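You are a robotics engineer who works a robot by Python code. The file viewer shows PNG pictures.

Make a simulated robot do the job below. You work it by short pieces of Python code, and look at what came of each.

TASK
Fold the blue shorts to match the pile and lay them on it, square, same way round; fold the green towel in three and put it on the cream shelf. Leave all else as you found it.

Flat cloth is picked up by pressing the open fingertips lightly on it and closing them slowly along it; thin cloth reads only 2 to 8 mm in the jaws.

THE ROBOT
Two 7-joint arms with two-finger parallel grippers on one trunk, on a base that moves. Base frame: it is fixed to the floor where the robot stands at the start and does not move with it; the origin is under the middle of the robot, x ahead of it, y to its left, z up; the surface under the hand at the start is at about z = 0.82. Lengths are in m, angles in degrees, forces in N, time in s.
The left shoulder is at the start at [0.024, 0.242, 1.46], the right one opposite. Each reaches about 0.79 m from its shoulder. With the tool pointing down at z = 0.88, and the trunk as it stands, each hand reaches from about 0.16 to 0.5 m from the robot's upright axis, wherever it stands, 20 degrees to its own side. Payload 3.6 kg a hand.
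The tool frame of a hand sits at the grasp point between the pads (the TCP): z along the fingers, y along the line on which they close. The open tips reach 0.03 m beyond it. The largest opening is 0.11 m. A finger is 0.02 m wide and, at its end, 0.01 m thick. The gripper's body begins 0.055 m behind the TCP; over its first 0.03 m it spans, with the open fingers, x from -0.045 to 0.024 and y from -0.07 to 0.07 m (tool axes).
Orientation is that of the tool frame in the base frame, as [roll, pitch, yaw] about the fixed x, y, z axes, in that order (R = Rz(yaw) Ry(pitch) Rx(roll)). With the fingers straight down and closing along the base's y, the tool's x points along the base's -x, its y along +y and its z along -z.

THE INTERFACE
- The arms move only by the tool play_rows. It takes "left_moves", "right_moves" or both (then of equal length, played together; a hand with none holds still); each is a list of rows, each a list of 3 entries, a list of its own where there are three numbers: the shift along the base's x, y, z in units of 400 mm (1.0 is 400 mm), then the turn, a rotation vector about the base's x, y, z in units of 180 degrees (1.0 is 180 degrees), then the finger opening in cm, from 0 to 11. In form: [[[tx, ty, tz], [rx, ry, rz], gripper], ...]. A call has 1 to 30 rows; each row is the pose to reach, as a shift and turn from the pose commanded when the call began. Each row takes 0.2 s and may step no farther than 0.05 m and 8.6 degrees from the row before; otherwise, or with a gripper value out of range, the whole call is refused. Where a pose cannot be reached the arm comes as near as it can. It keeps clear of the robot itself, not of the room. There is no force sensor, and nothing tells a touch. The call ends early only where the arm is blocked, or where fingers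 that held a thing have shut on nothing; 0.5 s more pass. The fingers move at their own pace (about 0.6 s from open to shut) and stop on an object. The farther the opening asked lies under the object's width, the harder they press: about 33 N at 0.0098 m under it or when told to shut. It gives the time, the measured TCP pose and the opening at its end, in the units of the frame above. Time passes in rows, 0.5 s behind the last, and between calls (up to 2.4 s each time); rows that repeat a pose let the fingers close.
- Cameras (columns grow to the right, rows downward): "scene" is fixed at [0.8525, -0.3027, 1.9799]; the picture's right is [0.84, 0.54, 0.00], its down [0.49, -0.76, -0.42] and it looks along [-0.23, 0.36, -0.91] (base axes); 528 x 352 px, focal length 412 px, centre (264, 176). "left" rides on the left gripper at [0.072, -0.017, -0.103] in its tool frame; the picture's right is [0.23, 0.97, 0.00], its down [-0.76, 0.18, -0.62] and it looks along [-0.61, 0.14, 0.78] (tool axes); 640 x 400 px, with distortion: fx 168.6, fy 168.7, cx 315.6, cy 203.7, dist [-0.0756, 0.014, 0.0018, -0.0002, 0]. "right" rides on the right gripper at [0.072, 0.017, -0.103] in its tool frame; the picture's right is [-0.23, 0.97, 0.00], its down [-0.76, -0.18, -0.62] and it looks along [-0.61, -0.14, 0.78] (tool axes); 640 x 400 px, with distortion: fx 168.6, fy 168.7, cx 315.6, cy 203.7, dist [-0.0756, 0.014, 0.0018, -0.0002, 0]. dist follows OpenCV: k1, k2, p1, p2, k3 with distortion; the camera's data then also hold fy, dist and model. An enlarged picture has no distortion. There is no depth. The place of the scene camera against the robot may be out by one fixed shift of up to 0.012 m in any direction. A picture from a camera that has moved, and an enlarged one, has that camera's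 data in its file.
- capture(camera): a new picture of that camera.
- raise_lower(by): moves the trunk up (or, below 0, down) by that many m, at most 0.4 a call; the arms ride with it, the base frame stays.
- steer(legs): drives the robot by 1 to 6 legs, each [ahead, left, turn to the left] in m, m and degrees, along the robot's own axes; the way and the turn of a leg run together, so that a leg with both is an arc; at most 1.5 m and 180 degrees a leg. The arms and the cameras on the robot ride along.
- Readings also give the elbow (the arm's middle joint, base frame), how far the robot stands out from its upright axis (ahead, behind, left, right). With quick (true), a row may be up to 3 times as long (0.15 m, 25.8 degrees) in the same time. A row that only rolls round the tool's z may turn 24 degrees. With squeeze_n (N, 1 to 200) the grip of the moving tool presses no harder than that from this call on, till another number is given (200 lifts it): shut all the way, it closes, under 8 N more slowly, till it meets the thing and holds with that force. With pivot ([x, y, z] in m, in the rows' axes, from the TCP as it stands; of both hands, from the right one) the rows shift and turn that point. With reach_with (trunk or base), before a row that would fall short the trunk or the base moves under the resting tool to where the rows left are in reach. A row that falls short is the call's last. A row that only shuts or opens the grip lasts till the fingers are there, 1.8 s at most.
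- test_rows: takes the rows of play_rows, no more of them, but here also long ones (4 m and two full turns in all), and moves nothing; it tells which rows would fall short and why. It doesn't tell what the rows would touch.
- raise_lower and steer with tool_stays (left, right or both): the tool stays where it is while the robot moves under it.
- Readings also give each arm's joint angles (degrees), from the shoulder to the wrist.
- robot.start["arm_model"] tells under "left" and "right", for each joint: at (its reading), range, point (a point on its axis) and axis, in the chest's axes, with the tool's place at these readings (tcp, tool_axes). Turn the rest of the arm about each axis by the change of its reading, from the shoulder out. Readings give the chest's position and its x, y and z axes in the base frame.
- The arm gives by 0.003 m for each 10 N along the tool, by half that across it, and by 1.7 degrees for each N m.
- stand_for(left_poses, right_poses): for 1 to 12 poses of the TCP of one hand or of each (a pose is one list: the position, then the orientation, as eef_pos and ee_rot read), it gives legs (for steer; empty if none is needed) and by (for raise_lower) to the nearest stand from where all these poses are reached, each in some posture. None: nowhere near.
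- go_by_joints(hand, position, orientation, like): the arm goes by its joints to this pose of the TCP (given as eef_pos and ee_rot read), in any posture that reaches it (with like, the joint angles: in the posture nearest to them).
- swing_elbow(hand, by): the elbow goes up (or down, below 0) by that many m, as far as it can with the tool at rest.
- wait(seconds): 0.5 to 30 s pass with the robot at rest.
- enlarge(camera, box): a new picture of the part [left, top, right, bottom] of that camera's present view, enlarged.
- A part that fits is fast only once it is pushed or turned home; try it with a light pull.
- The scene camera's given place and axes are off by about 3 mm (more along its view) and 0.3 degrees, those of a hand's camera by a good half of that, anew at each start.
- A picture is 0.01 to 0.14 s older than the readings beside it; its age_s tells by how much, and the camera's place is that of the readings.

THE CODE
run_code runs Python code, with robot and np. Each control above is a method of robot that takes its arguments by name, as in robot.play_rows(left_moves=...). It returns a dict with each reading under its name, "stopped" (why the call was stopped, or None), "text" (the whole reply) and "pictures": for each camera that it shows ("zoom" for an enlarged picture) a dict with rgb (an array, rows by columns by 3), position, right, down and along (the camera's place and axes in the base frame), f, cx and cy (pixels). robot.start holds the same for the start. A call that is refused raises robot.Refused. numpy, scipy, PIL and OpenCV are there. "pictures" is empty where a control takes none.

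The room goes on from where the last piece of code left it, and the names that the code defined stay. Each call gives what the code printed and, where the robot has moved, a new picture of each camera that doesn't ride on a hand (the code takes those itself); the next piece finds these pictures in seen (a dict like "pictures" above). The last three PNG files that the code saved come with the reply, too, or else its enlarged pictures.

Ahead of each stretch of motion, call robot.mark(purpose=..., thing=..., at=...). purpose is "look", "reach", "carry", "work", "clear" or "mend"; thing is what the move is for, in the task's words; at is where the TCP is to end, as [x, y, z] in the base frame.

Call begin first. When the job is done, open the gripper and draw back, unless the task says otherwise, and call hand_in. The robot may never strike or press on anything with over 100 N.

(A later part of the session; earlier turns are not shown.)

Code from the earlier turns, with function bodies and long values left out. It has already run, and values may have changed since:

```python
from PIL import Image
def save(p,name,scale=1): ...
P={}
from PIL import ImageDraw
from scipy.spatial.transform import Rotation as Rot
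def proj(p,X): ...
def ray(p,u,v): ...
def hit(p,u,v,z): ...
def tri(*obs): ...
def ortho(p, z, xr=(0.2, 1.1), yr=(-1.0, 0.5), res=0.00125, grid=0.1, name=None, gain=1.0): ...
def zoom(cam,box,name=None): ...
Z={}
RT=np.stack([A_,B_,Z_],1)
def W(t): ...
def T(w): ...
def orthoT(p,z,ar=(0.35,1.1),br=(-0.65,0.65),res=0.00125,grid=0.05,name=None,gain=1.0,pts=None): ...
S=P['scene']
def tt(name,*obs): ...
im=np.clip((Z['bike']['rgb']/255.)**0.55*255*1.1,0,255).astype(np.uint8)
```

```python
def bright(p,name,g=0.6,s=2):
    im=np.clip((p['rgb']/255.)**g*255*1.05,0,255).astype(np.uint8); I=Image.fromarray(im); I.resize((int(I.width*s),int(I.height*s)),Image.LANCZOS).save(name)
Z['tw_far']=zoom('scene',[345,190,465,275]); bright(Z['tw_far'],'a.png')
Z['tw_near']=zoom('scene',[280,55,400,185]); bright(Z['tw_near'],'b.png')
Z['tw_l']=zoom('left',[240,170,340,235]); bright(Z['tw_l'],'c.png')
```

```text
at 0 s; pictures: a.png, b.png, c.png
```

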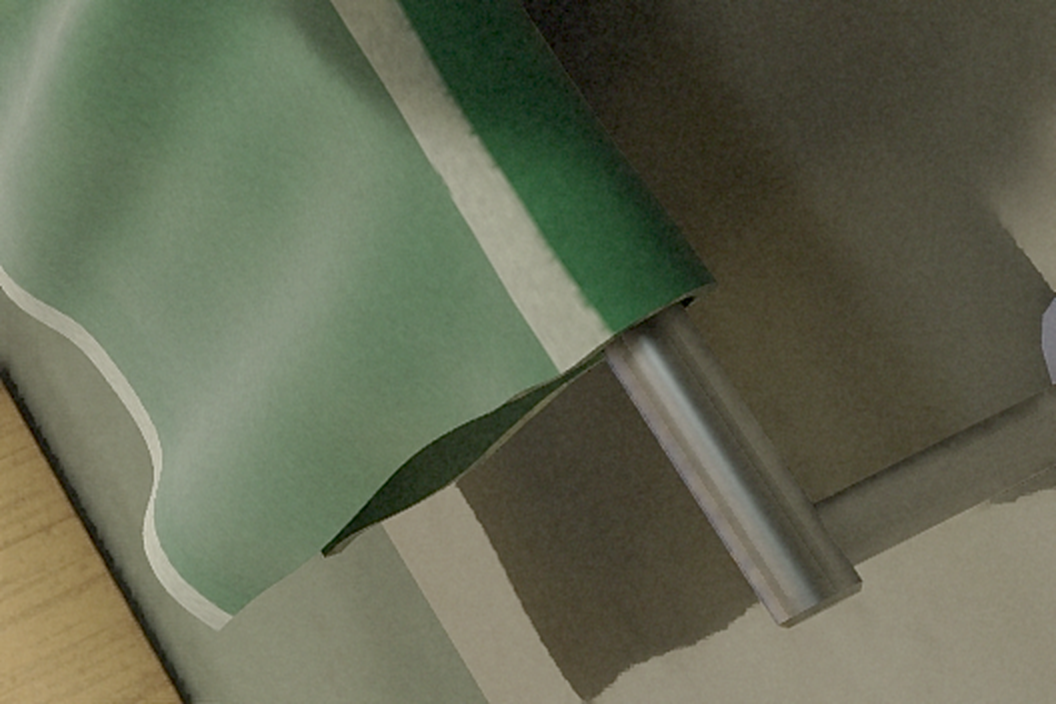

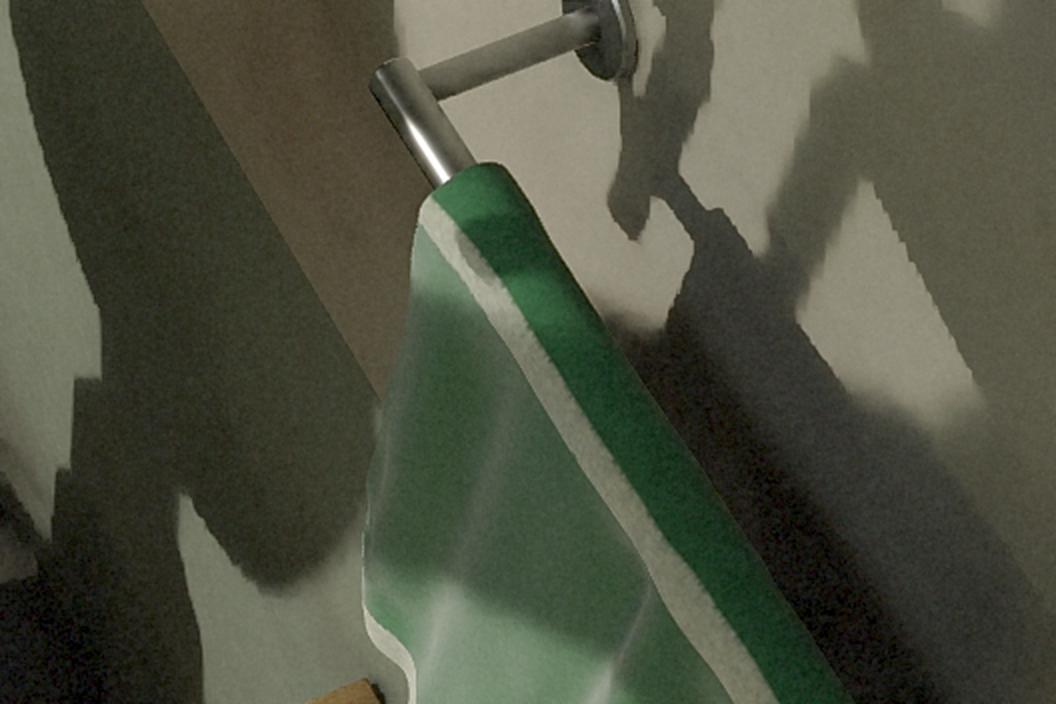

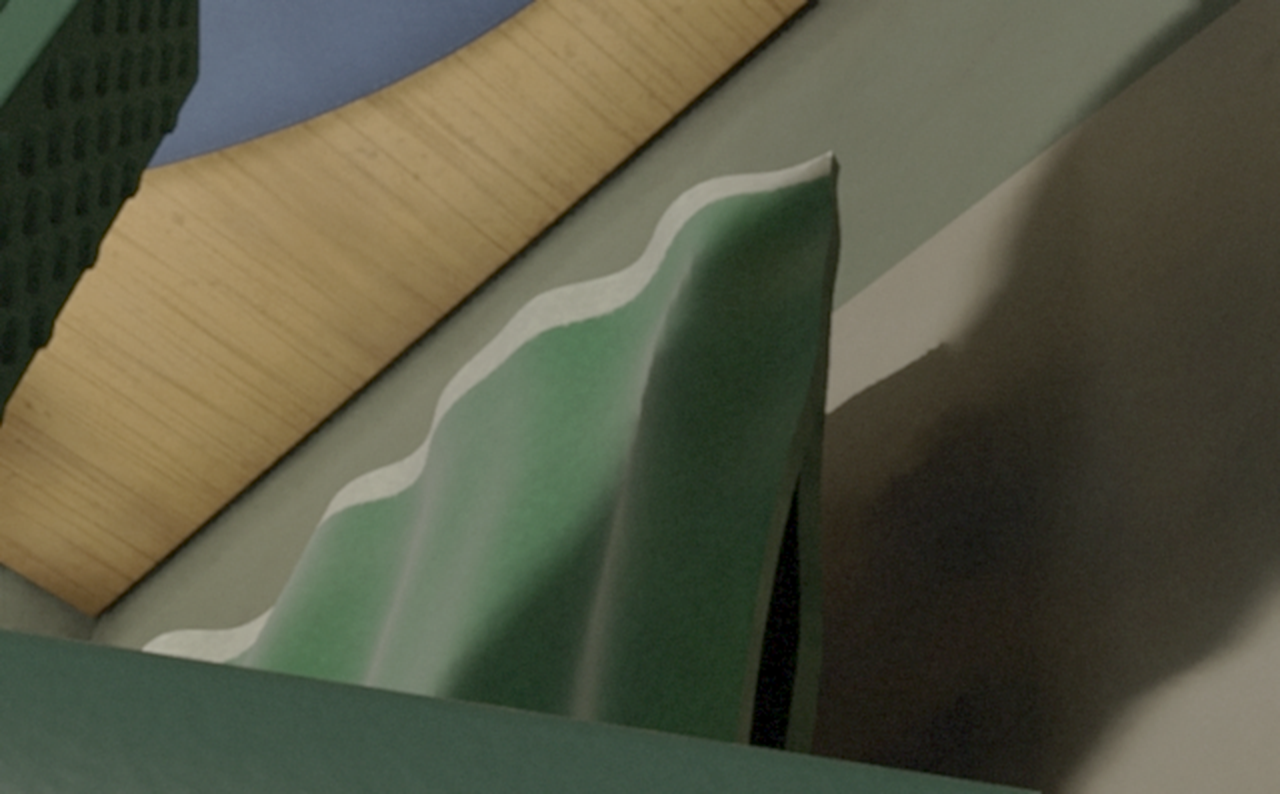

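```python
q=zoom('scene',[265,180,355,240]); bright(q,'a.png',0.7)
q=zoom('left',[150,105,250,168]); bright(q,'b.png',0.7)
q=zoom('right',[235,150,335,212]); bright(q,'c.png',0.7)
```

```text
at 0 s; pictures: a.png, b.png, c.png
```

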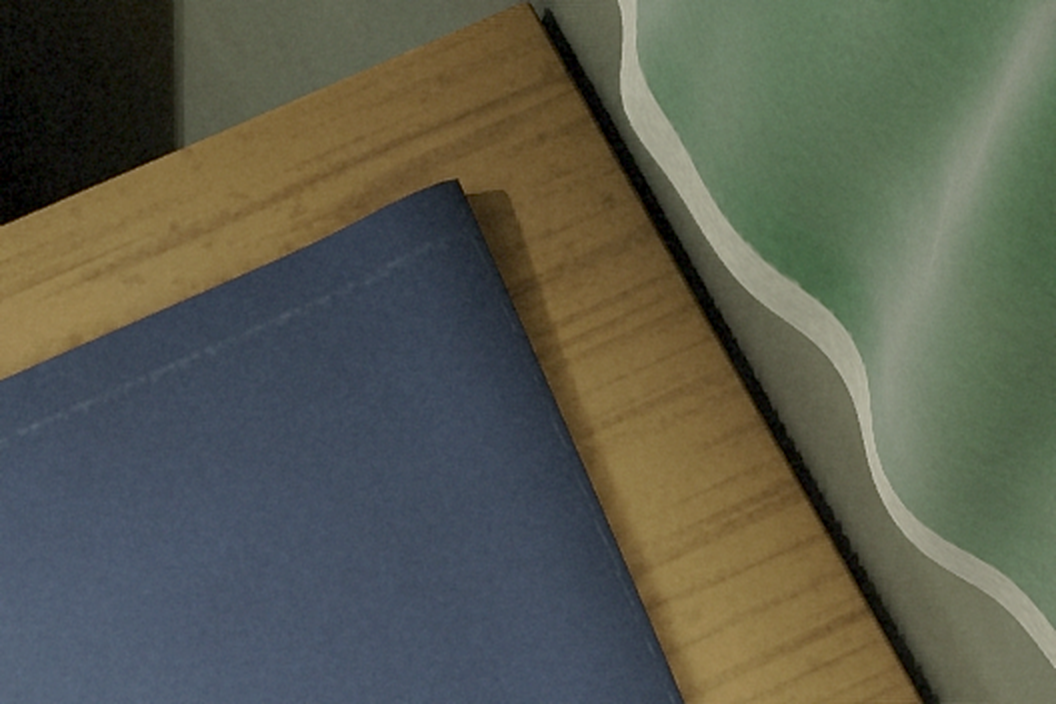

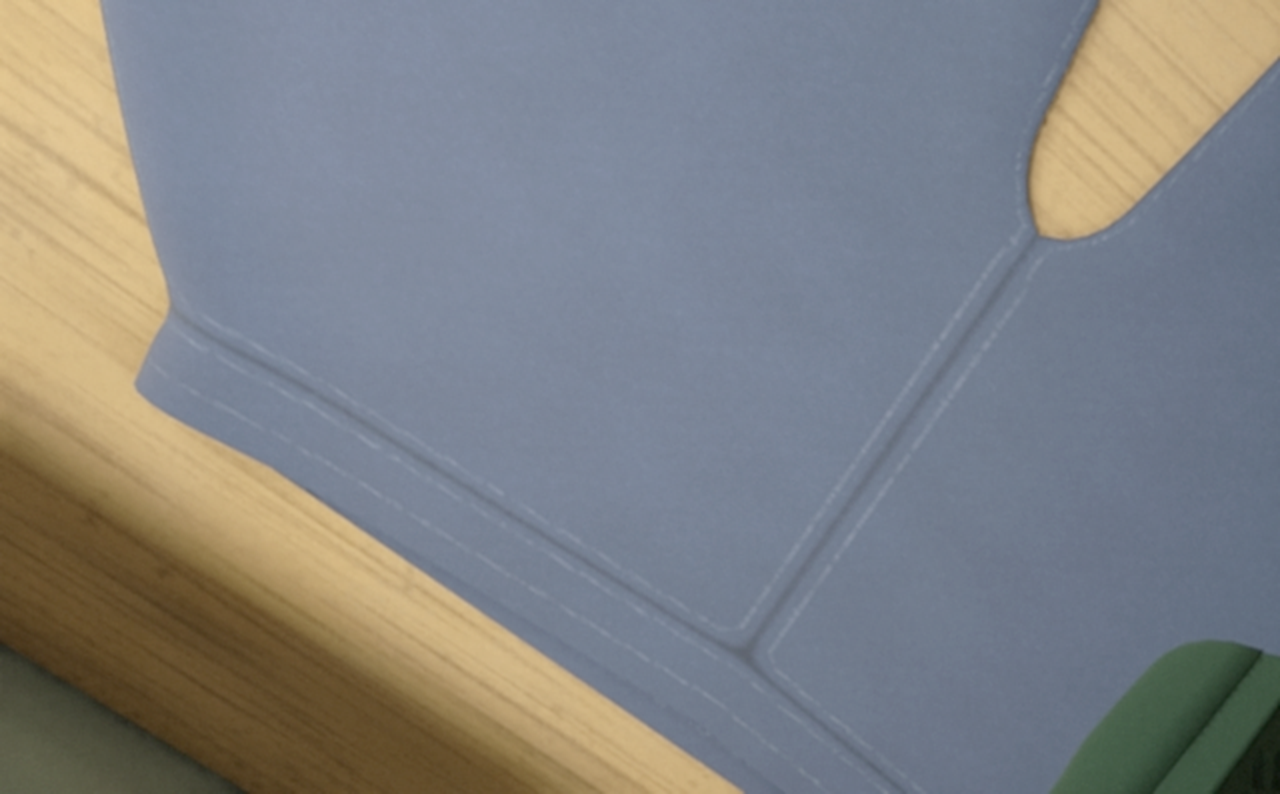

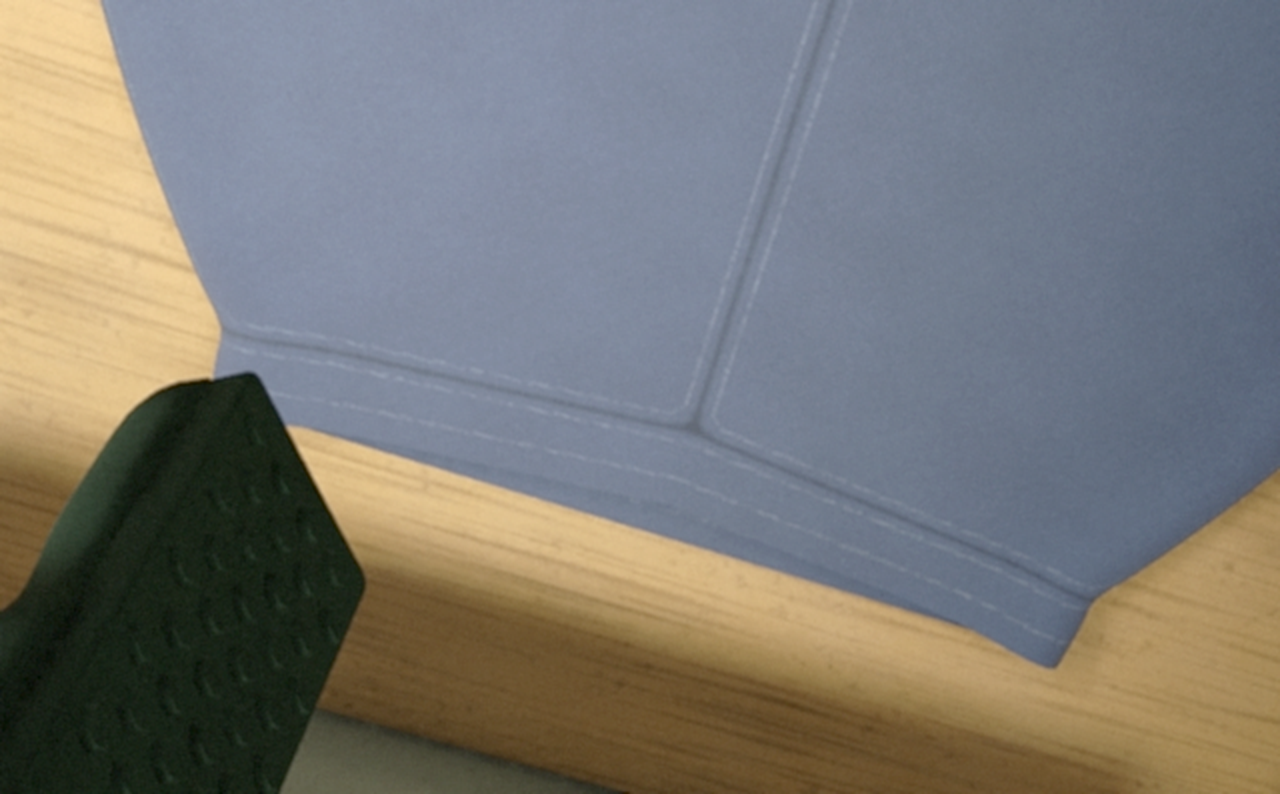

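```python
Z['p1']=zoom('right',[140,45,220,100]); bright(Z['p1'],'a.png',0.6)
Z['p2']=zoom('right',[140,95,220,150]); bright(Z['p2'],'b.png',0.6)
Z['p3']=zoom('left',[15,0,135,70]); bright(Z['p3'],'c.png',0.6)
def Rtool(zdir,ydir):
    # in table frame -> base frame rotation matrix
    z=np.array(zdir,float); z/=np.linalg.norm(z); y=np.array(ydir,float); y-=z*(y@z); y/=np.linalg.norm(y); x=np.cross(y,z)
    return RT@np.stack([x,y,z],1)
def eul(R): return Rot.from_matrix(R).as_euler('xyz',degrees=True).tolist()
def pose(t,R): return W(t).tolist()+eul(R)
for tilt in [0,30,45]:
    s,c=np.sin(np.radians(tilt)),np.cos(np.radians(tilt))
    R=Rtool([s,0,-c],[0,1,0])
    try:
        r=robot.stand_for(right_poses=[pose([0.96,0.0,0.85],R)])
        print(tilt,r['text'])
    except Exception as e: print(e)
```

```text
0 legs: [[0.3, -0.15, 0.0]]
by: -0.3
30 legs: [[0.225, -0.075, 0.0]]
by: -0.3
45 legs: [[0.15, 0.0, 0.0]]
by: -0.4
at 0 s; pictures: scene, a.png, b.png, c.png
```

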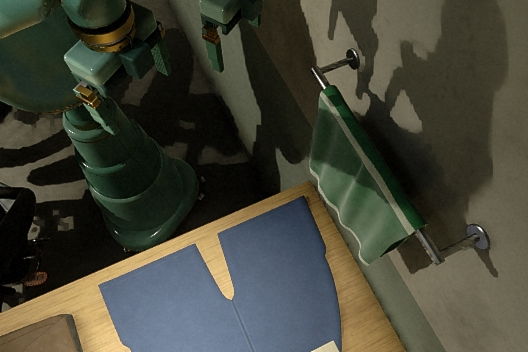

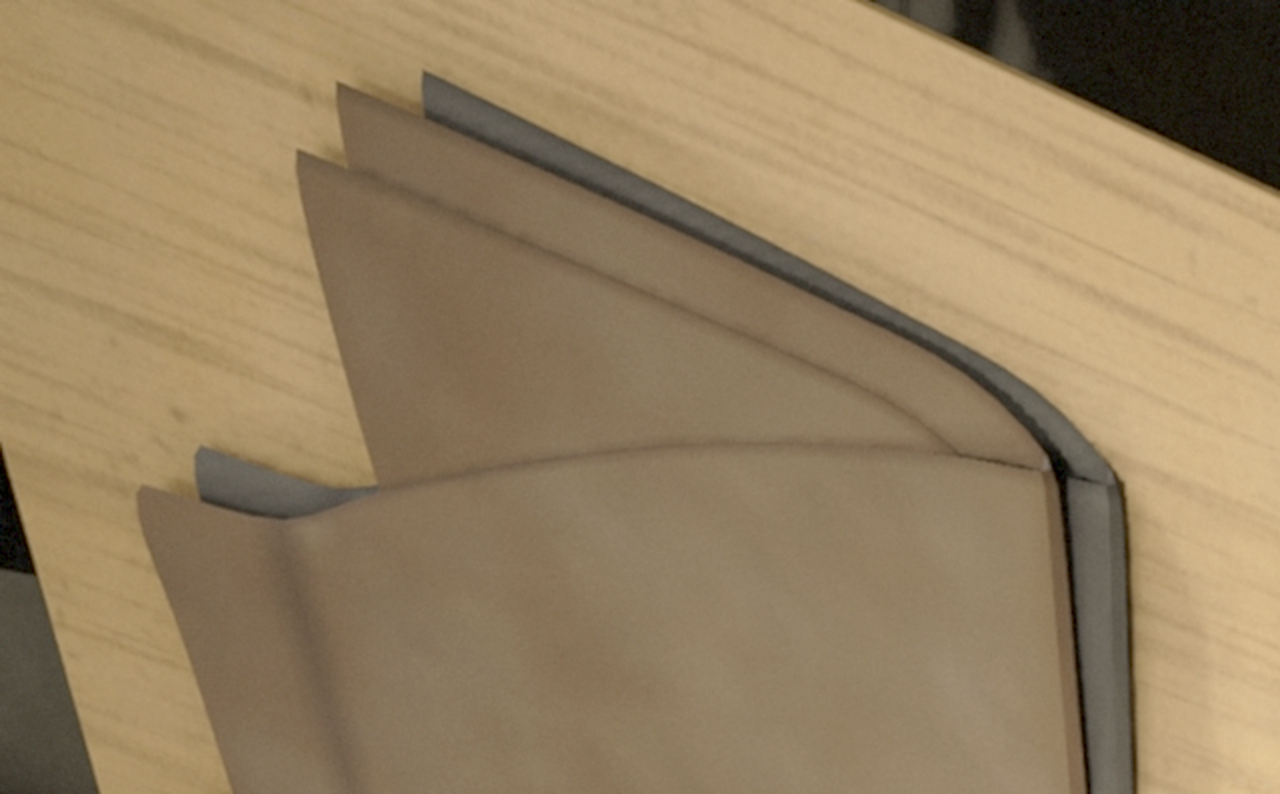

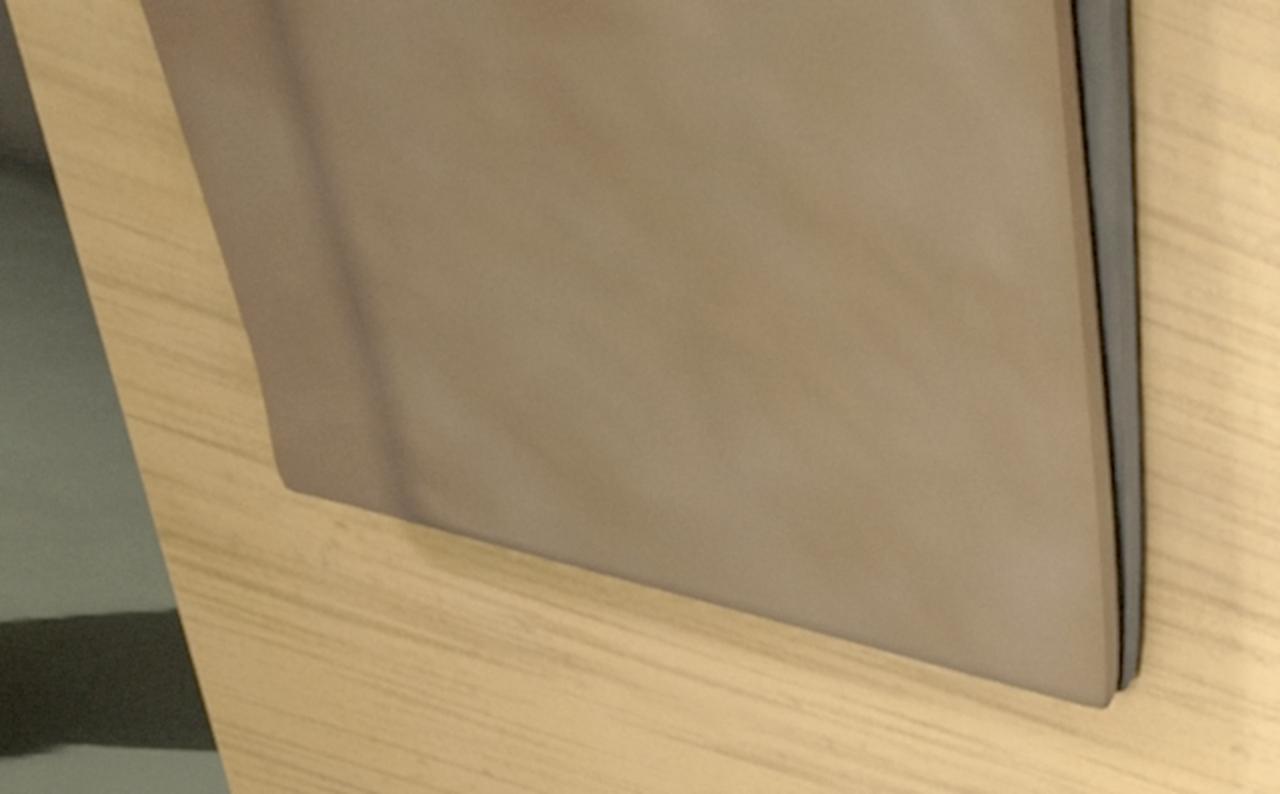

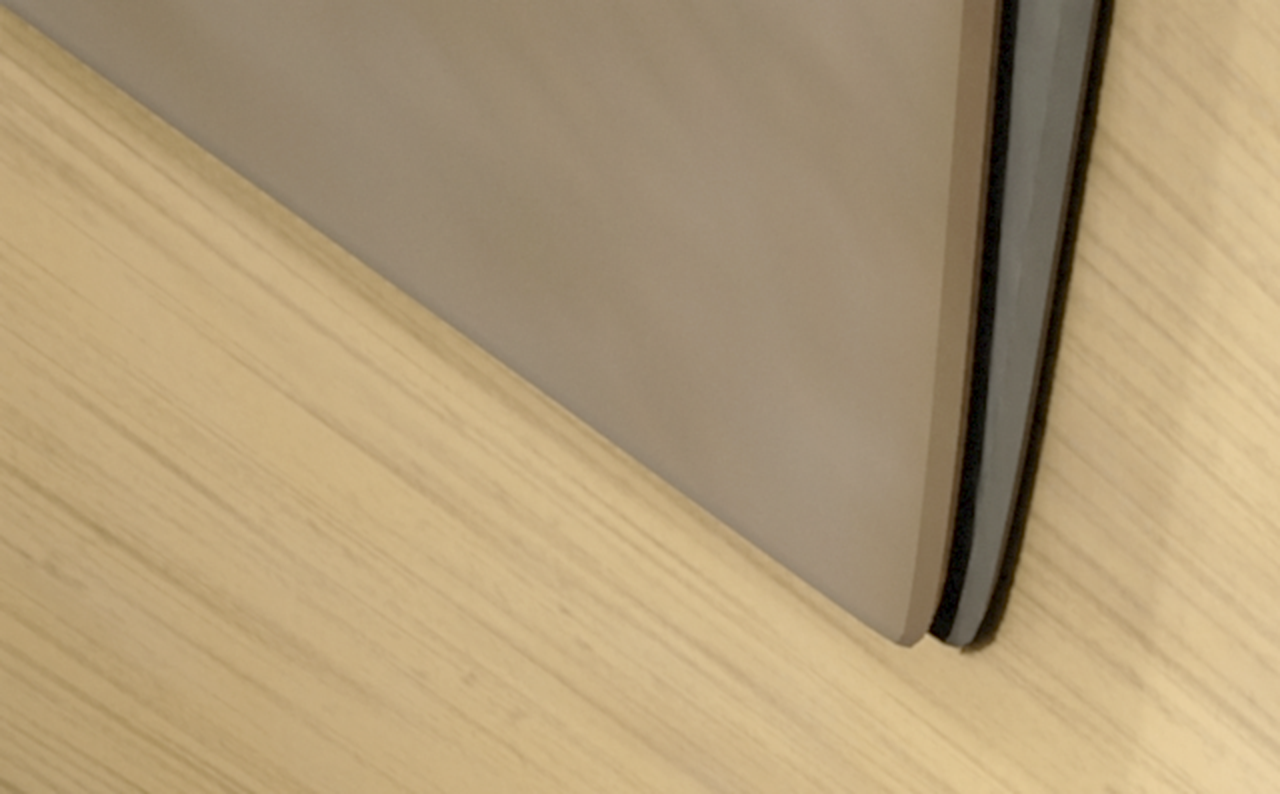

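```python
tt('brown far-left',(Z['p2'],1103/2,707/2),(Z['p3'],903/2,645/2))
tt('gray far-left',(Z['p2'],1128/2,688/2),(Z['p3'],962/2,648/2))
tt('brown near-left',(Z['p1'],1043/2,470/2),(Z['pile_s'],340,163))
tt('gray near-left',(Z['p1'],1108/2,484/2),(Z['pile_s'],378,155))
for z in (0.83,0.85,0.87):
    print(z,[T(hit(Z[k],u/2,v/2,z))[:2] for k,u,v in [('p1',138,488),('p2',285,488),('p1',298,152),('p1',338,85),('p1',424,72),('p2',1103,707),('p1',1043,470)]])
AM=robot.start['arm_model']
def fk(side,q,full=False):
    m=AM[side]; R=np.eye(3); t=np.zeros(3); pts=[]; axs=[]
    for i in range(7):
        p=np.array(m['point'][i]); ax=np.array(m['axis'][i]); ax=ax/np.linalg.norm(ax)
        pts.append(R@p+t); axs.append(R@ax)
        Ri=Rot.from_rotvec(ax*np.radians(q[i]-m['at'][i])).as_matrix()
        t=R@(p-Ri@p)+t; R=R@Ri
    tcp=R@np.array(m['tcp'])+t; Rt=R@np.array(m['tool_axes']).T
    return (tcp,Rt,np.array(pts),np.array(axs)) if full else (tcp,Rt)
for s in AM:
    print(s,fk(s,[0]*7,True))
```

```text
brown far-left T [ 0.8055 -0.2018  0.8784] err [0.0044 0.0044]
gray far-left T [ 0.8034 -0.2008  0.8629] err [0.0045 0.0045]
brown near-left T [ 0.5461 -0.2308  0.844 ] err [0.0015 0.0015]
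gray near-left T [ 0.5455 -0.2191  0.828 ] err [0.0022 0.0022]
0.83 [array([ 0.6521, -0.5037]), array([ 0.8466, -0.4944]), array([ 0.5469, -0.4373]), array([ 0.527 , -0.4231]), array([ 0.5154, -0.3997]), array([ 0.8268, -0.227 ]), array([ 0.5482, -0.2393])]
0.85 [array([ 0.6461, -0.487 ]), array([ 0.8356, -0.4779]), array([ 0.5435, -0.4223]), array([ 0.5241, -0.4084]), array([ 0.5128, -0.3856]), array([ 0.8163, -0.2173]), array([ 0.5448, -0.2294])]
0.87 [array([ 0.64  , -0.4702]), array([ 0.8246, -0.4614]), array([ 0.5401, -0.4072]), array([ 0.5213, -0.3938]), array([ 0.5103, -0.3715]), array([ 0.8058, -0.2077]), array([ 0.5414, -0.2194])]
left (array([ 0.0197,  0.2419, -0.7896]), array([[-1.    ,  0.0002,  0.0006],
       [ 0.0001,  1.    ,  0.    ],
       [-0.0005,  0.    , -1.    ]]), array([[ 0.0193,  0.1737,  0.0003],
       [ 0.0193,  0.2417,  0.0003],
       [ 0.0193,  0.2417, -0.0933],
       [ 0.0486,  0.2418, -0.3116],
       [ 0.0195,  0.2419, -0.4037],
       [ 0.0196,  0.2419, -0.5996],
       [ 0.0196,  0.2419, -0.6546]]), array([[ 0.    , -1.    ,  0.    ],
       [ 1.    ,  0.    ,  0.0005],
       [-0.0005, -0.0001,  1.    ],
       [-0.0001, -1.    , -0.0002],
       [-0.0005, -0.0002,  1.    ],
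       [-0.0003, -0.866 ,  0.5001],
       [-0.0006, -0.    ,  1.    ]]))
right (array([ 0.0197, -0.2419, -0.7896]), array([[-1.    ,  0.0002,  0.0003],
       [ 0.0002,  1.    , -0.0003],
       [-0.0002, -0.0003, -1.    ]]), array([[ 0.0193, -0.1737,  0.0003],
       [ 0.0193, -0.2417,  0.0003],
       [ 0.0193, -0.2417, -0.0933],
       [ 0.0486, -0.2418, -0.3116],
       [ 0.0195, -0.2417, -0.4038],
       [ 0.0196, -0.2418, -0.5996],
       [ 0.0197, -0.2419, -0.6546]]), array([[ 0.    , -1.    ,  0.    ],
       [-1.    ,  0.    , -0.0004],
       [ 0.0004, -0.0001, -1.    ],
       [-0.0001, -1.    ,  0.0001],
       [ 0.0004, -0.0002, -1.    ],
       [ 0.    , -0.866 , -0.5   ],
       [ 0.0003, -0.0003, -1.    ]]))
at 0 s; pictures: none, as the robot has not moved
```

```python
q=zoom('left',[190,0,400,160]); bright(q,'a.png',0.45)
orthoT(P['left'],0.0,ar=(-0.2,0.8),br=(-0.6,0.8),res=0.0015,grid=0.1,name='b.png',gain=4)
orthoT(P['right'],0.0,ar=(-0.2,0.8),br=(-1.2,0.8),res=0.002,grid=0.1,name='c.png',gain=4)
```

```text
at 0 s; pictures: a.png, b.png, c.png
```

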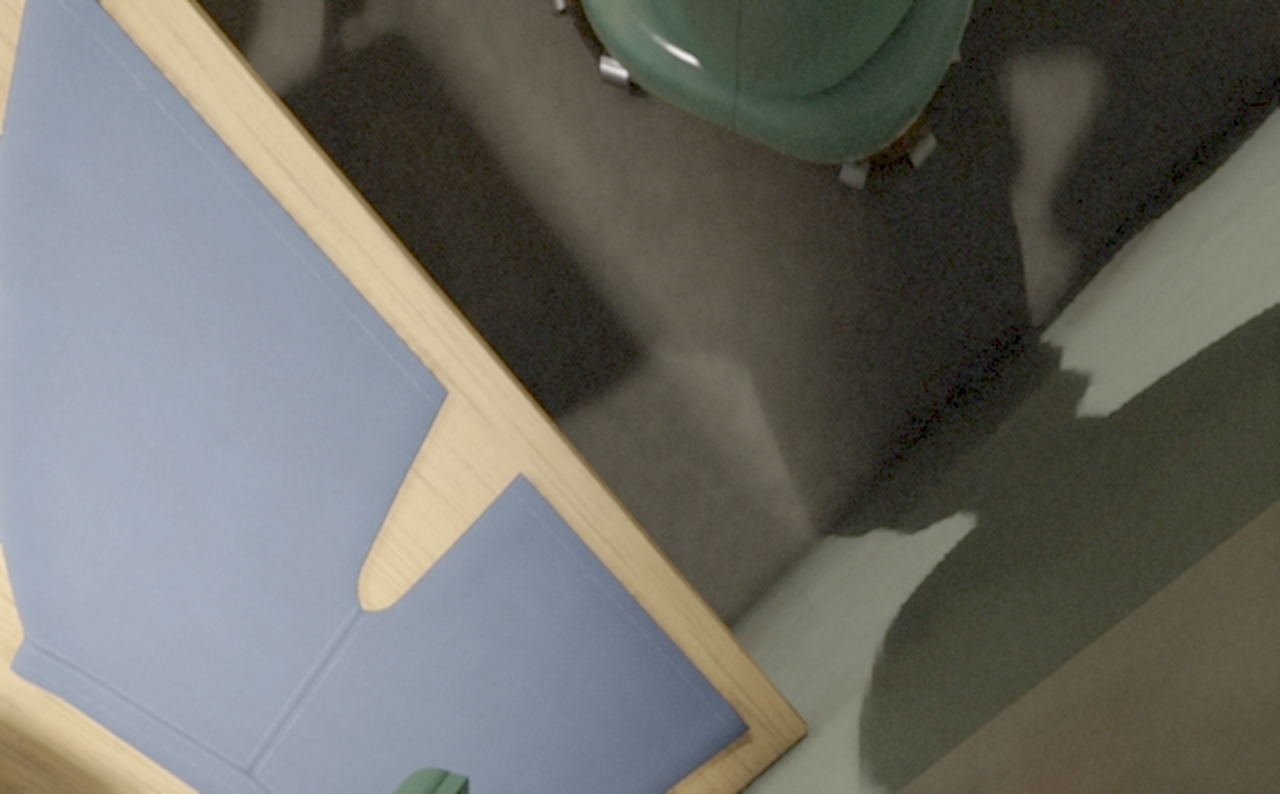

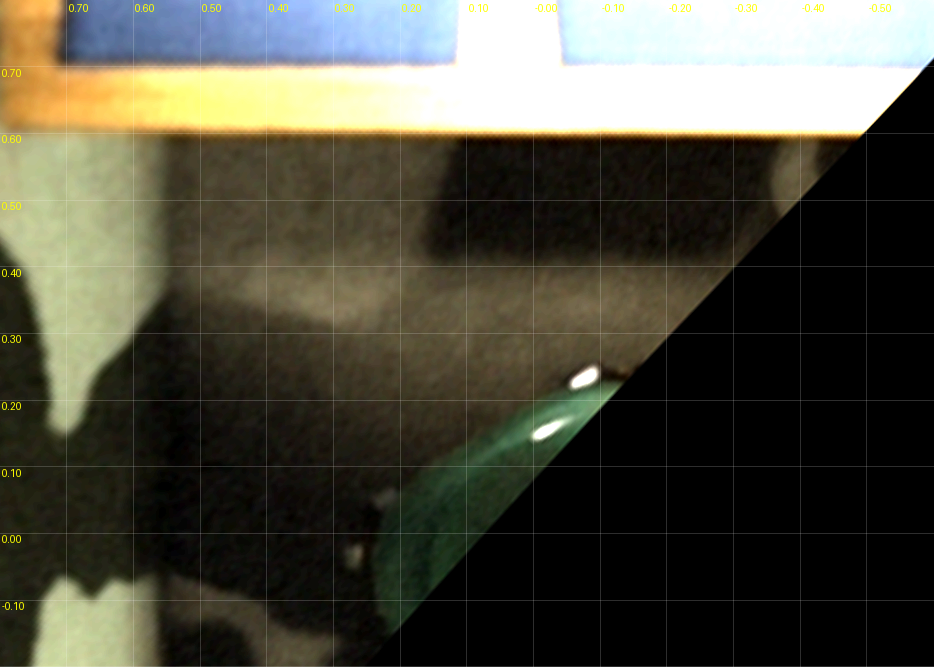

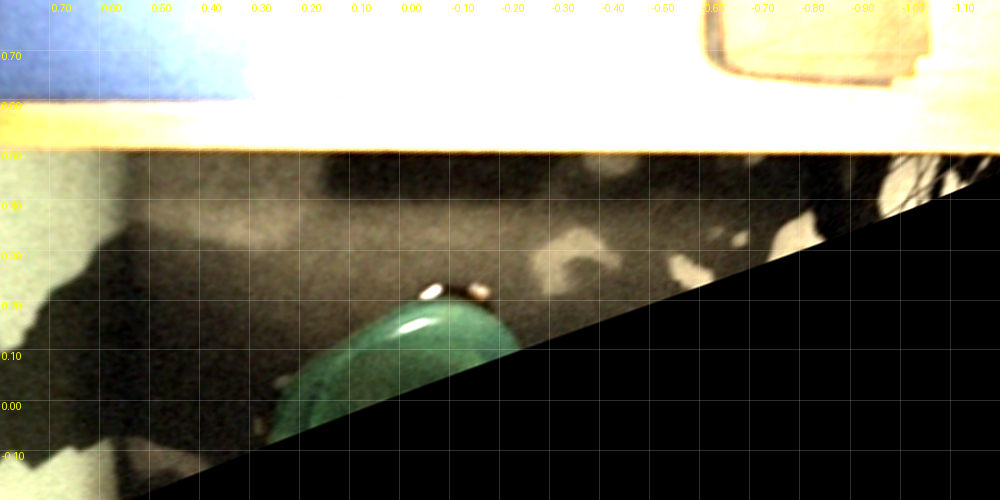

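```python
import time
t0=time.time()
def Rw(zdir,ydir):
    z=np.array(zdir,float); z/=np.linalg.norm(z); y=np.array(ydir,float); y-=z*(y@z); y/=np.linalg.norm(y); x=np.cross(y,z)
    return np.stack([x,y,z],1)
Rh=Rw([1,0,-0.02],[0,1,0])
for z in [1.6,1.4,1.2,1.0,0.9,0.8]:
    out=[]
    for x in [0.76,0.8,0.85,0.9,1.0]:
        r=robot.stand_for(right_poses=[[x,-0.242,z]+eul(Rh)])
        out.append((x,r.get('legs'),r.get('by')))
    print(z,out)
print(time.time()-t0)
```

```text
1.6 [(0.76, [[0.075, 0.0, 0.0]], 0.1), (0.8, [[0.15, 0.0, 0.0]], 0.0), (0.85, [[0.225, 0.0, 0.0]], 0.0), (0.9, [[0.225, 0.0, 0.0]], 0.0), (1.0, [[0.375, 0.0, 0.0]], 0.0)]
1.4 [(0.76, [[0.075, 0.0, 0.0]], 0.0), (0.8, [[0.15, 0.0, 0.0]], 0.0), (0.85, [[0.15, 0.0, 0.0]], -0.1), (0.9, [[0.225, 0.0, 0.0]], 0.0), (1.0, [[0.3, 0.0, 0.0]], -0.1)]
1.2 [(0.76, [[0.15, 0.0, 0.0]], 0.0), (0.8, [[0.15, 0.0, 0.0]], -0.1), (0.85, [[0.225, 0.0, 0.0]], 0.0), (0.9, [[0.225, 0.0, 0.0]], -0.1), (1.0, [[0.375, 0.0, 0.0]], 0.0)]
1.0 [(0.76, [], -0.4), (0.8, [[0.075, 0.0, 0.0]], -0.3), (0.85, [[0.075, 0.0, 0.0]], -0.4), (0.9, [[0.075, 0.0, 0.0]], -0.5), (1.0, [[0.225, 0.0, 0.0]], -0.4)]
0.9 [(0.76, [], -0.4), (0.8, [], -0.5), (0.85, [[0.075, 0.0, 0.0]], -0.5), (0.9, [[0.075, 0.0, 0.0]], -0.5), (1.0, [[0.225, 0.0, 0.0]], -0.5)]
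0.8 [(0.76, [], -0.5), (0.8, [], -0.5), (0.85, [[0.075, 0.0, 0.0]], -0.5), (0.9, [[0.15, 0.0, 0.0]], -0.5), (1.0, [[0.225, 0.0, 0.0]], -0.5)]
3.592621326446533
at 0 s; pictures: scene
```

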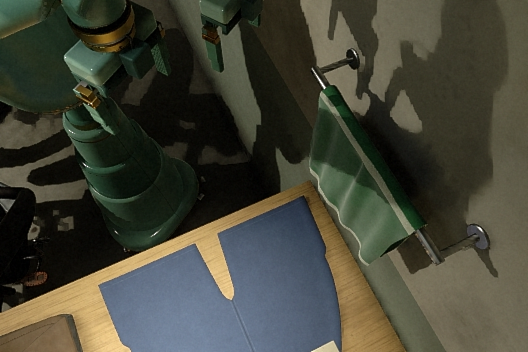

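```python
from scipy.optimize import least_squares, minimize
def rotax(ax,th):
    x,y,z=ax; c,s=np.cos(th),np.sin(th); C=1-c
    return np.array([[c+x*x*C,x*y*C-z*s,x*z*C+y*s],[y*x*C+z*s,c+y*y*C,y*z*C-x*s],[z*x*C-y*s,z*y*C+x*s,c+z*z*C]])
MD={}
for s in AM:
    m=AM[s]; ax=np.array(m['axis']); ax/=np.linalg.norm(ax,axis=1)[:,None]
    MD[s]=(np.array(m['point']),ax,np.array(m['at']),np.array(m['tcp']),np.array(m['tool_axes']).T,np.array(m['range']))
def fk(side,q,full=False):
    P_,AX,at,tcp0,R0,_=MD[side]; R=np.eye(3); t=np.zeros(3); pts=[]; axs=[]
    for i in range(7):
        pts.append(R@P_[i]+t); axs.append(R@AX[i])
        Ri=rotax(AX[i],np.radians(q[i]-at[i])); t=R@(P_[i]-Ri@P_[i])+t; R=R@Ri
    tcp=R@tcp0+t; Rt=R@R0
    return (tcp,Rt,np.array(pts),np.array(axs)) if full else (tcp,Rt)
def Rz(d): return rotax([0,0,1],np.radians(d))
def Ry(d): return rotax([0,1,0],np.radians(d))
def Rx(d): return rotax([1,0,0],np.radians(d))
# everything below in the TABLE frame; stand = (a,b,heading,chest z)
def chest(st): return np.array([st[0],st[1],st[3]]),Rz(st[2])
def tool(yaw=0,tilt=0,roll=0):
    # start: fingers down, closing along b, camera on the -a side; tilt swings the tips forward, roll swings them to the left, then yaw
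    R0=np.array([[-1,0,0],[0,1,0],[0,0,-1.]])
    return Rz(yaw)@Rx(roll)@Ry(-tilt)@R0
def ik(side,st,p,R,q0,it=60,margin=3,qpref=None):
    c,Rc=chest(st); pl=Rc.T@(np.array(p)-c); Rl=Rc.T@R; q=np.array(q0,float); lim=MD[side][5]
    for k in range(it):
        t,Rt,pts,axs=fk(side,q,True)
        e=np.r_[pl-t,0.25*Rot.from_matrix(Rl@Rt.T).as_rotvec()]
        if np.linalg.norm(e)<2e-4 and (qpref is None or k>3): break
        J=np.vstack([np.cross(axs,t-pts).T,0.25*axs.T])
        w=np.ones(7)
        for rep in range(3):
            Jw=J*w; Jp=Jw.T@np.linalg.inv(Jw@Jw.T+1e-4*np.eye(6)); dq=Jp@e
            if qpref is not None and k<4: dq+=w*((np.eye(7)-Jp@Jw)@(0.05*np.radians(qpref-q)))
            n=np.abs(dq).max()
            if n>0.25: dq*=0.25/n
            qn=q+np.degrees(dq); bad=((qn<lim[:,0]+margin)|(qn>lim[:,1]-margin))&(w>0)
            if not bad.any(): break
            w[bad]=0
        q=np.clip(qn,lim[:,0]+margin,lim[:,1]-margin)
    t,Rt=fk(side,q)
    return q,np.linalg.norm(np.r_[pl-t,0.25*Rot.from_matrix(Rl@Rt.T).as_rotvec()])
def spheres(side,st,q,op=0.04):
    c,Rc=chest(st); t,Rt,pts,axs=fk(side,q,True)
    S=[];N=[]
    def seg(a,b,r0,r1,n,nm):
        for u in np.linspace(0,1,n): S.append(np.r_[a+(b-a)*u,r0+(r1-r0)*u]); N.append(nm)
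    seg(pts[1],pts[3],0.075,0.058,6,'upper'); seg(pts[3],pts[5],0.058,0.052,6,'fore'); seg(pts[5],t-0.11*Rt[:,2],0.052,0.045,3,'wrist')
    for y in(-0.045,0,0.045): S.append(np.r_[t+Rt@np.array([-0.011,y,-0.085]),0.036]); N.append('body')
    S.append(np.r_[t+Rt@np.array([0.072,0.017*(1 if side=='right' else -1),-0.11]),0.028]); N.append('cam')
    for y in(-1,1):
        for z in(-0.03,0.0,0.02): S.append(np.r_[t+Rt@np.array([0,y*(op/2+0.007),z]),0.011]); N.append('finger')
    S=np.array(S); S[:,:3]=S[:,:3]@Rc.T+c
    return S,N
BOX={'wall':([-2,0.552,0],[2,1,3]),'back':([1.145,-2,0],[2,1,3]),'shelf':([0.89,-0.185,1.125],[1.15,0.335,1.16]),
     'towel':([0.53,0.452,1.12],[0.86,0.50,1.41]),'rail':([0.475,0.462,1.365],[0.93,0.56,1.42]),'table':([0.46,-0.545,0.76],[1.15,0.55,0.82]),'pile':([0.51,-0.49,0.82],[0.835,-0.21,0.86])}
def clear(S,N,skip=()):
    out={}
    for k,(lo,hi) in BOX.items():
        if k in skip: continue
        d=np.linalg.norm(np.maximum(np.maximum(np.array(lo)-S[:,:3],S[:,:3]-np.array(hi)),0),axis=1)-S[:,3]
        if k in('table','pile'): d=np.where(np.array(N)=='finger',1,d)
        i=d.argmin(); out[k]=(float(d[i]),N[i])
    return out
def armarm(S1,N1,S2,N2):
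    D=np.linalg.norm(S1[:,None,:3]-S2[None,:,:3],axis=2)-S1[:,None,3]-S2[None,:,3]
    i,j=np.unravel_index(D.argmin(),D.shape); return float(D[i,j]),N1[i],N2[j]
def family(side,st,p,R,n=25,seed=0):
    rng=np.random.default_rng(seed); out=[]
    for k in range(n):
        q0=np.array([rng.uniform(0,110),rng.uniform(0,70),rng.uniform(-100,20),rng.uniform(20,110),rng.uniform(-20,160),rng.uniform(-140,-10),rng.uniform(-150,150)])
        q,e=ik(side,st,p,R,q0)
        if e<1e-3: out.append(q)
    return out
st0=(0.0023,0.0007,32.0,1.46)
for s in('left','right'):
    q=robot.start[s+'_joint angles']; S_,N_=spheres(s,st0,q,0.11); print(s,clear(S_,N_))
st=(0.27,0.17,32,1.2)
for side,p,R in [('left',[0.525,0.47,0.85],tool(0,20)),('right',[0.955,0.35,0.843],tool(0,45)),('right',[0.955,0.35,0.843],tool(20,45))]:
    print(side)
    F=family(side,st,p,R)
    for q in sorted(F,key=lambda q:q[1])[::3]:
        S_,N_=spheres(side,st,q); c=clear(S_,N_)
        print(np.round(q),'elbow',S_[5,:3],{k:(round(v[0],3),v[1]) for k,v in c.items() if v[0]<0.08})
```

```text
left {'wall': (0.08762334074235795, 'upper'), 'back': (0.6831987909458694, 'body'), 'shelf': (0.5273585270859591, 'finger'), 'towel': (0.16509451982283577, 'finger'), 'rail': (0.11682699566769762, 'finger'), 'table': (0.6858812783026315, 'body'), 'pile': (0.8377195250684767, 'body')}
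right {'wall': (0.2975382766477677, 'body'), 'back': (0.5941699981859776, 'body'), 'shelf': (0.4896142034220753, 'finger'), 'towel': (0.24293411432278467, 'finger'), 'rail': (0.23676124716092364, 'finger'), 'table': (0.6378186271883324, 'upper'), 'pile': (0.6268305000948059, 'upper')}
left
[   2.  -17.   -6.  119.   40. -131.   17.] elbow [0.2408 0.3282 0.9035] {'wall': (0.001, 'body'), 'towel': (0.063, 'fore'), 'table': (0.078, 'body')}
[   3.   -9.  -11.  119.   47. -132.   26.] elbow [0.2269 0.3612 0.8956] {'wall': (0.001, 'body'), 'towel': (0.063, 'fore'), 'table': (0.078, 'body')}
[   4.   -5.  -14.  119.   51. -132.   31.] elbow [0.2195 0.3826 0.8931] {'wall': (0.001, 'body'), 'towel': (0.063, 'fore'), 'table': (0.078, 'body')}
[  10.   11.  -26.  119.   62. -127.   47.] elbow [0.1999 0.4691 0.9013] {'wall': (0.001, 'body'), 'towel': (0.063, 'fore'), 'table': (0.078, 'body')}
[  13.   17.  -31.  119.   64. -124.   51.] elbow [0.197  0.4983 0.9108] {'wall': (-0.004, 'upper'), 'towel': (0.063, 'fore'), 'table': (0.078, 'body')}
[  97.   29. -134.  119.   62.  -52.   91.] elbow [0.3273 0.6487 1.2136] {'wall': (-0.061, 'upper'), 'towel': (0.058, 'fore'), 'table': (0.078, 'body')}
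[  82.   38. -116.  119.   67.  -66.   82.] elbow [0.2872 0.6666 1.1522] {'wall': (-0.065, 'upper'), 'towel': (0.063, 'fore'), 'table': (0.078, 'body')}
[ 46.  40. -74. 119.  70. -93.  69.] elbow [0.225  0.6391 1.0294] {'wall': (-0.061, 'upper'), 'towel': (0.063, 'fore'), 'table': (0.078, 'body')}
[ 59.  42. -88. 119.  70. -84.  73.] elbow [0.2434 0.6574 1.0706] {'wall': (-0.061, 'upper'), 'towel': (0.063, 'fore'), 'table': (0.078, 'body')}
right
[ 56. -17.  32.  29. -56. -52.  64.] elbow [0.5965 0.1821 1.0513] {'table': (0.022, 'cam')}
[ 55. -15.  20.  28. -44. -56.  67.] elbow [0.6009 0.1749 1.0469] {'table': (0.022, 'cam')}
[ 54. -10.  -2.  28. -25. -61.  73.] elbow [0.6108 0.1615 1.0425] {'table': (0.022, 'cam')}
[  79.   -2. -142.   29.   90.  -50.  106.] elbow [0.6555 0.1569 1.1163] {'table': (0.022, 'cam')}
[ 58.  -1. -43.  28.  12. -66.  87.] elbow [0.6351 0.1405 1.0515] {'table': (0.022, 'cam')}
[ 61.   2. -60.  29.  25. -66.  92.] elbow [0.6439 0.136  1.0602] {'table': (0.022, 'cam')}
[  71.    3. -106.   28.   61.  -60.  103.] elbow [0.6584 0.1399 1.093 ] {'table': (0.022, 'cam')}
right
[ 48. -19.  33.  47. -27. -48.  18.] elbow [0.5729 0.1751 1.0184] {'table': (0.022, 'cam')}
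[ 46. -13.  18.  47. -17. -53.  27.] elbow [0.5821 0.1554 1.0064] {'table': (0.022, 'cam')}
[ 45.  -5.  -4.  47.  -2. -57.  40.] elbow [0.6022 0.1252 0.9993] {'table': (0.022, 'cam')}
[  46.    2.  -20.   47.  157.   59. -162.] elbow [0.6207 0.1045 1.0031] {'table': (0.022, 'cam')}
[ 47.   4. -26.  47.  12. -60.  53.] elbow [0.6278 0.0975 1.0062] {'table': (0.022, 'cam')}
[  85.    8. -142.   47. -127.   33.  -95.] elbow [0.689  0.1171 1.1485] {'table': (0.022, 'cam')}
[ 50.   9. -40.  47.  21. -59.  61.] elbow [0.6441 0.0848 1.0175] {'table': (0.022, 'cam')}
[  72.   16. -104.   47.   53.  -48.   89.] elbow [0.6919 0.0801 1.0996] {'table': (0.022, 'cam')}
[ 65.  16. -85.  47.  44. -53.  82.] elbow [0.6839 0.0724 1.0733] {'table': (0.022, 'cam')}
at 0 s; pictures: none, as the robot has not moved
```

```python
def overlay(p,curves,name,s=2,g=0.7,sph=None):
    im=np.clip((p['rgb']/255.)**g*255*1.05,0,255).astype(np.uint8); I=Image.fromarray(im).resize((int(im.shape[1]*s),int(im.shape[0]*s)),Image.LANCZOS); D=ImageDraw.Draw(I)
    for lab,Cv,col in curves:
        uv=proj(p,W(np.array(Cv,float)))*s; ok=~np.isnan(uv).any(1); uv=uv[ok]
        if len(uv)>1: D.line([tuple(x) for x in uv],fill=col)
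        elif len(uv)==1: D.ellipse([uv[0,0]-3,uv[0,1]-3,uv[0,0]+3,uv[0,1]+3],outline=col)
        if len(uv): D.text(tuple(uv[0]),lab,fill=col)
    if sph is not None:
        for s_ in sph:
            w=W(s_[:3]); uv=proj(p,w)*s; r=s_[3]*p['f']/((w-p['position'])@p['along'])*s
            if not np.isnan(uv).any(): D.ellipse([uv[0]-r,uv[1]-r,uv[0]+r,uv[1]+r],outline=(255,0,255))
    I.save(name)
def circ(a,b,z,r): t=np.linspace(0,2*np.pi,60); return np.c_[a+r*np.cos(t),b+r*np.sin(t),np.full(60,z)]
q=zoom('scene',[0,0,290,260])
Ss=np.vstack([spheres(s,st0,robot.start[s+'_joint angles'],0.11)[0] for s in('left','right')])
overlay(q,[('0.54/.153',circ(0,0,0.54,0.153),'red'),('.72/.12',circ(0,0,0.72,0.12),'yellow'),('.9/.1',circ(0,0,0.9,0.1),'cyan'),('1.1/.13',circ(0,0,1.1,0.13),'white'),('1.3/.15',circ(0,0,1.3,0.15),'orange')],'a.png',2.4,sph=Ss)
bright(q,'b.png',0.7,2.4)
```

```text
at 0 s; pictures: a.png, b.png
```

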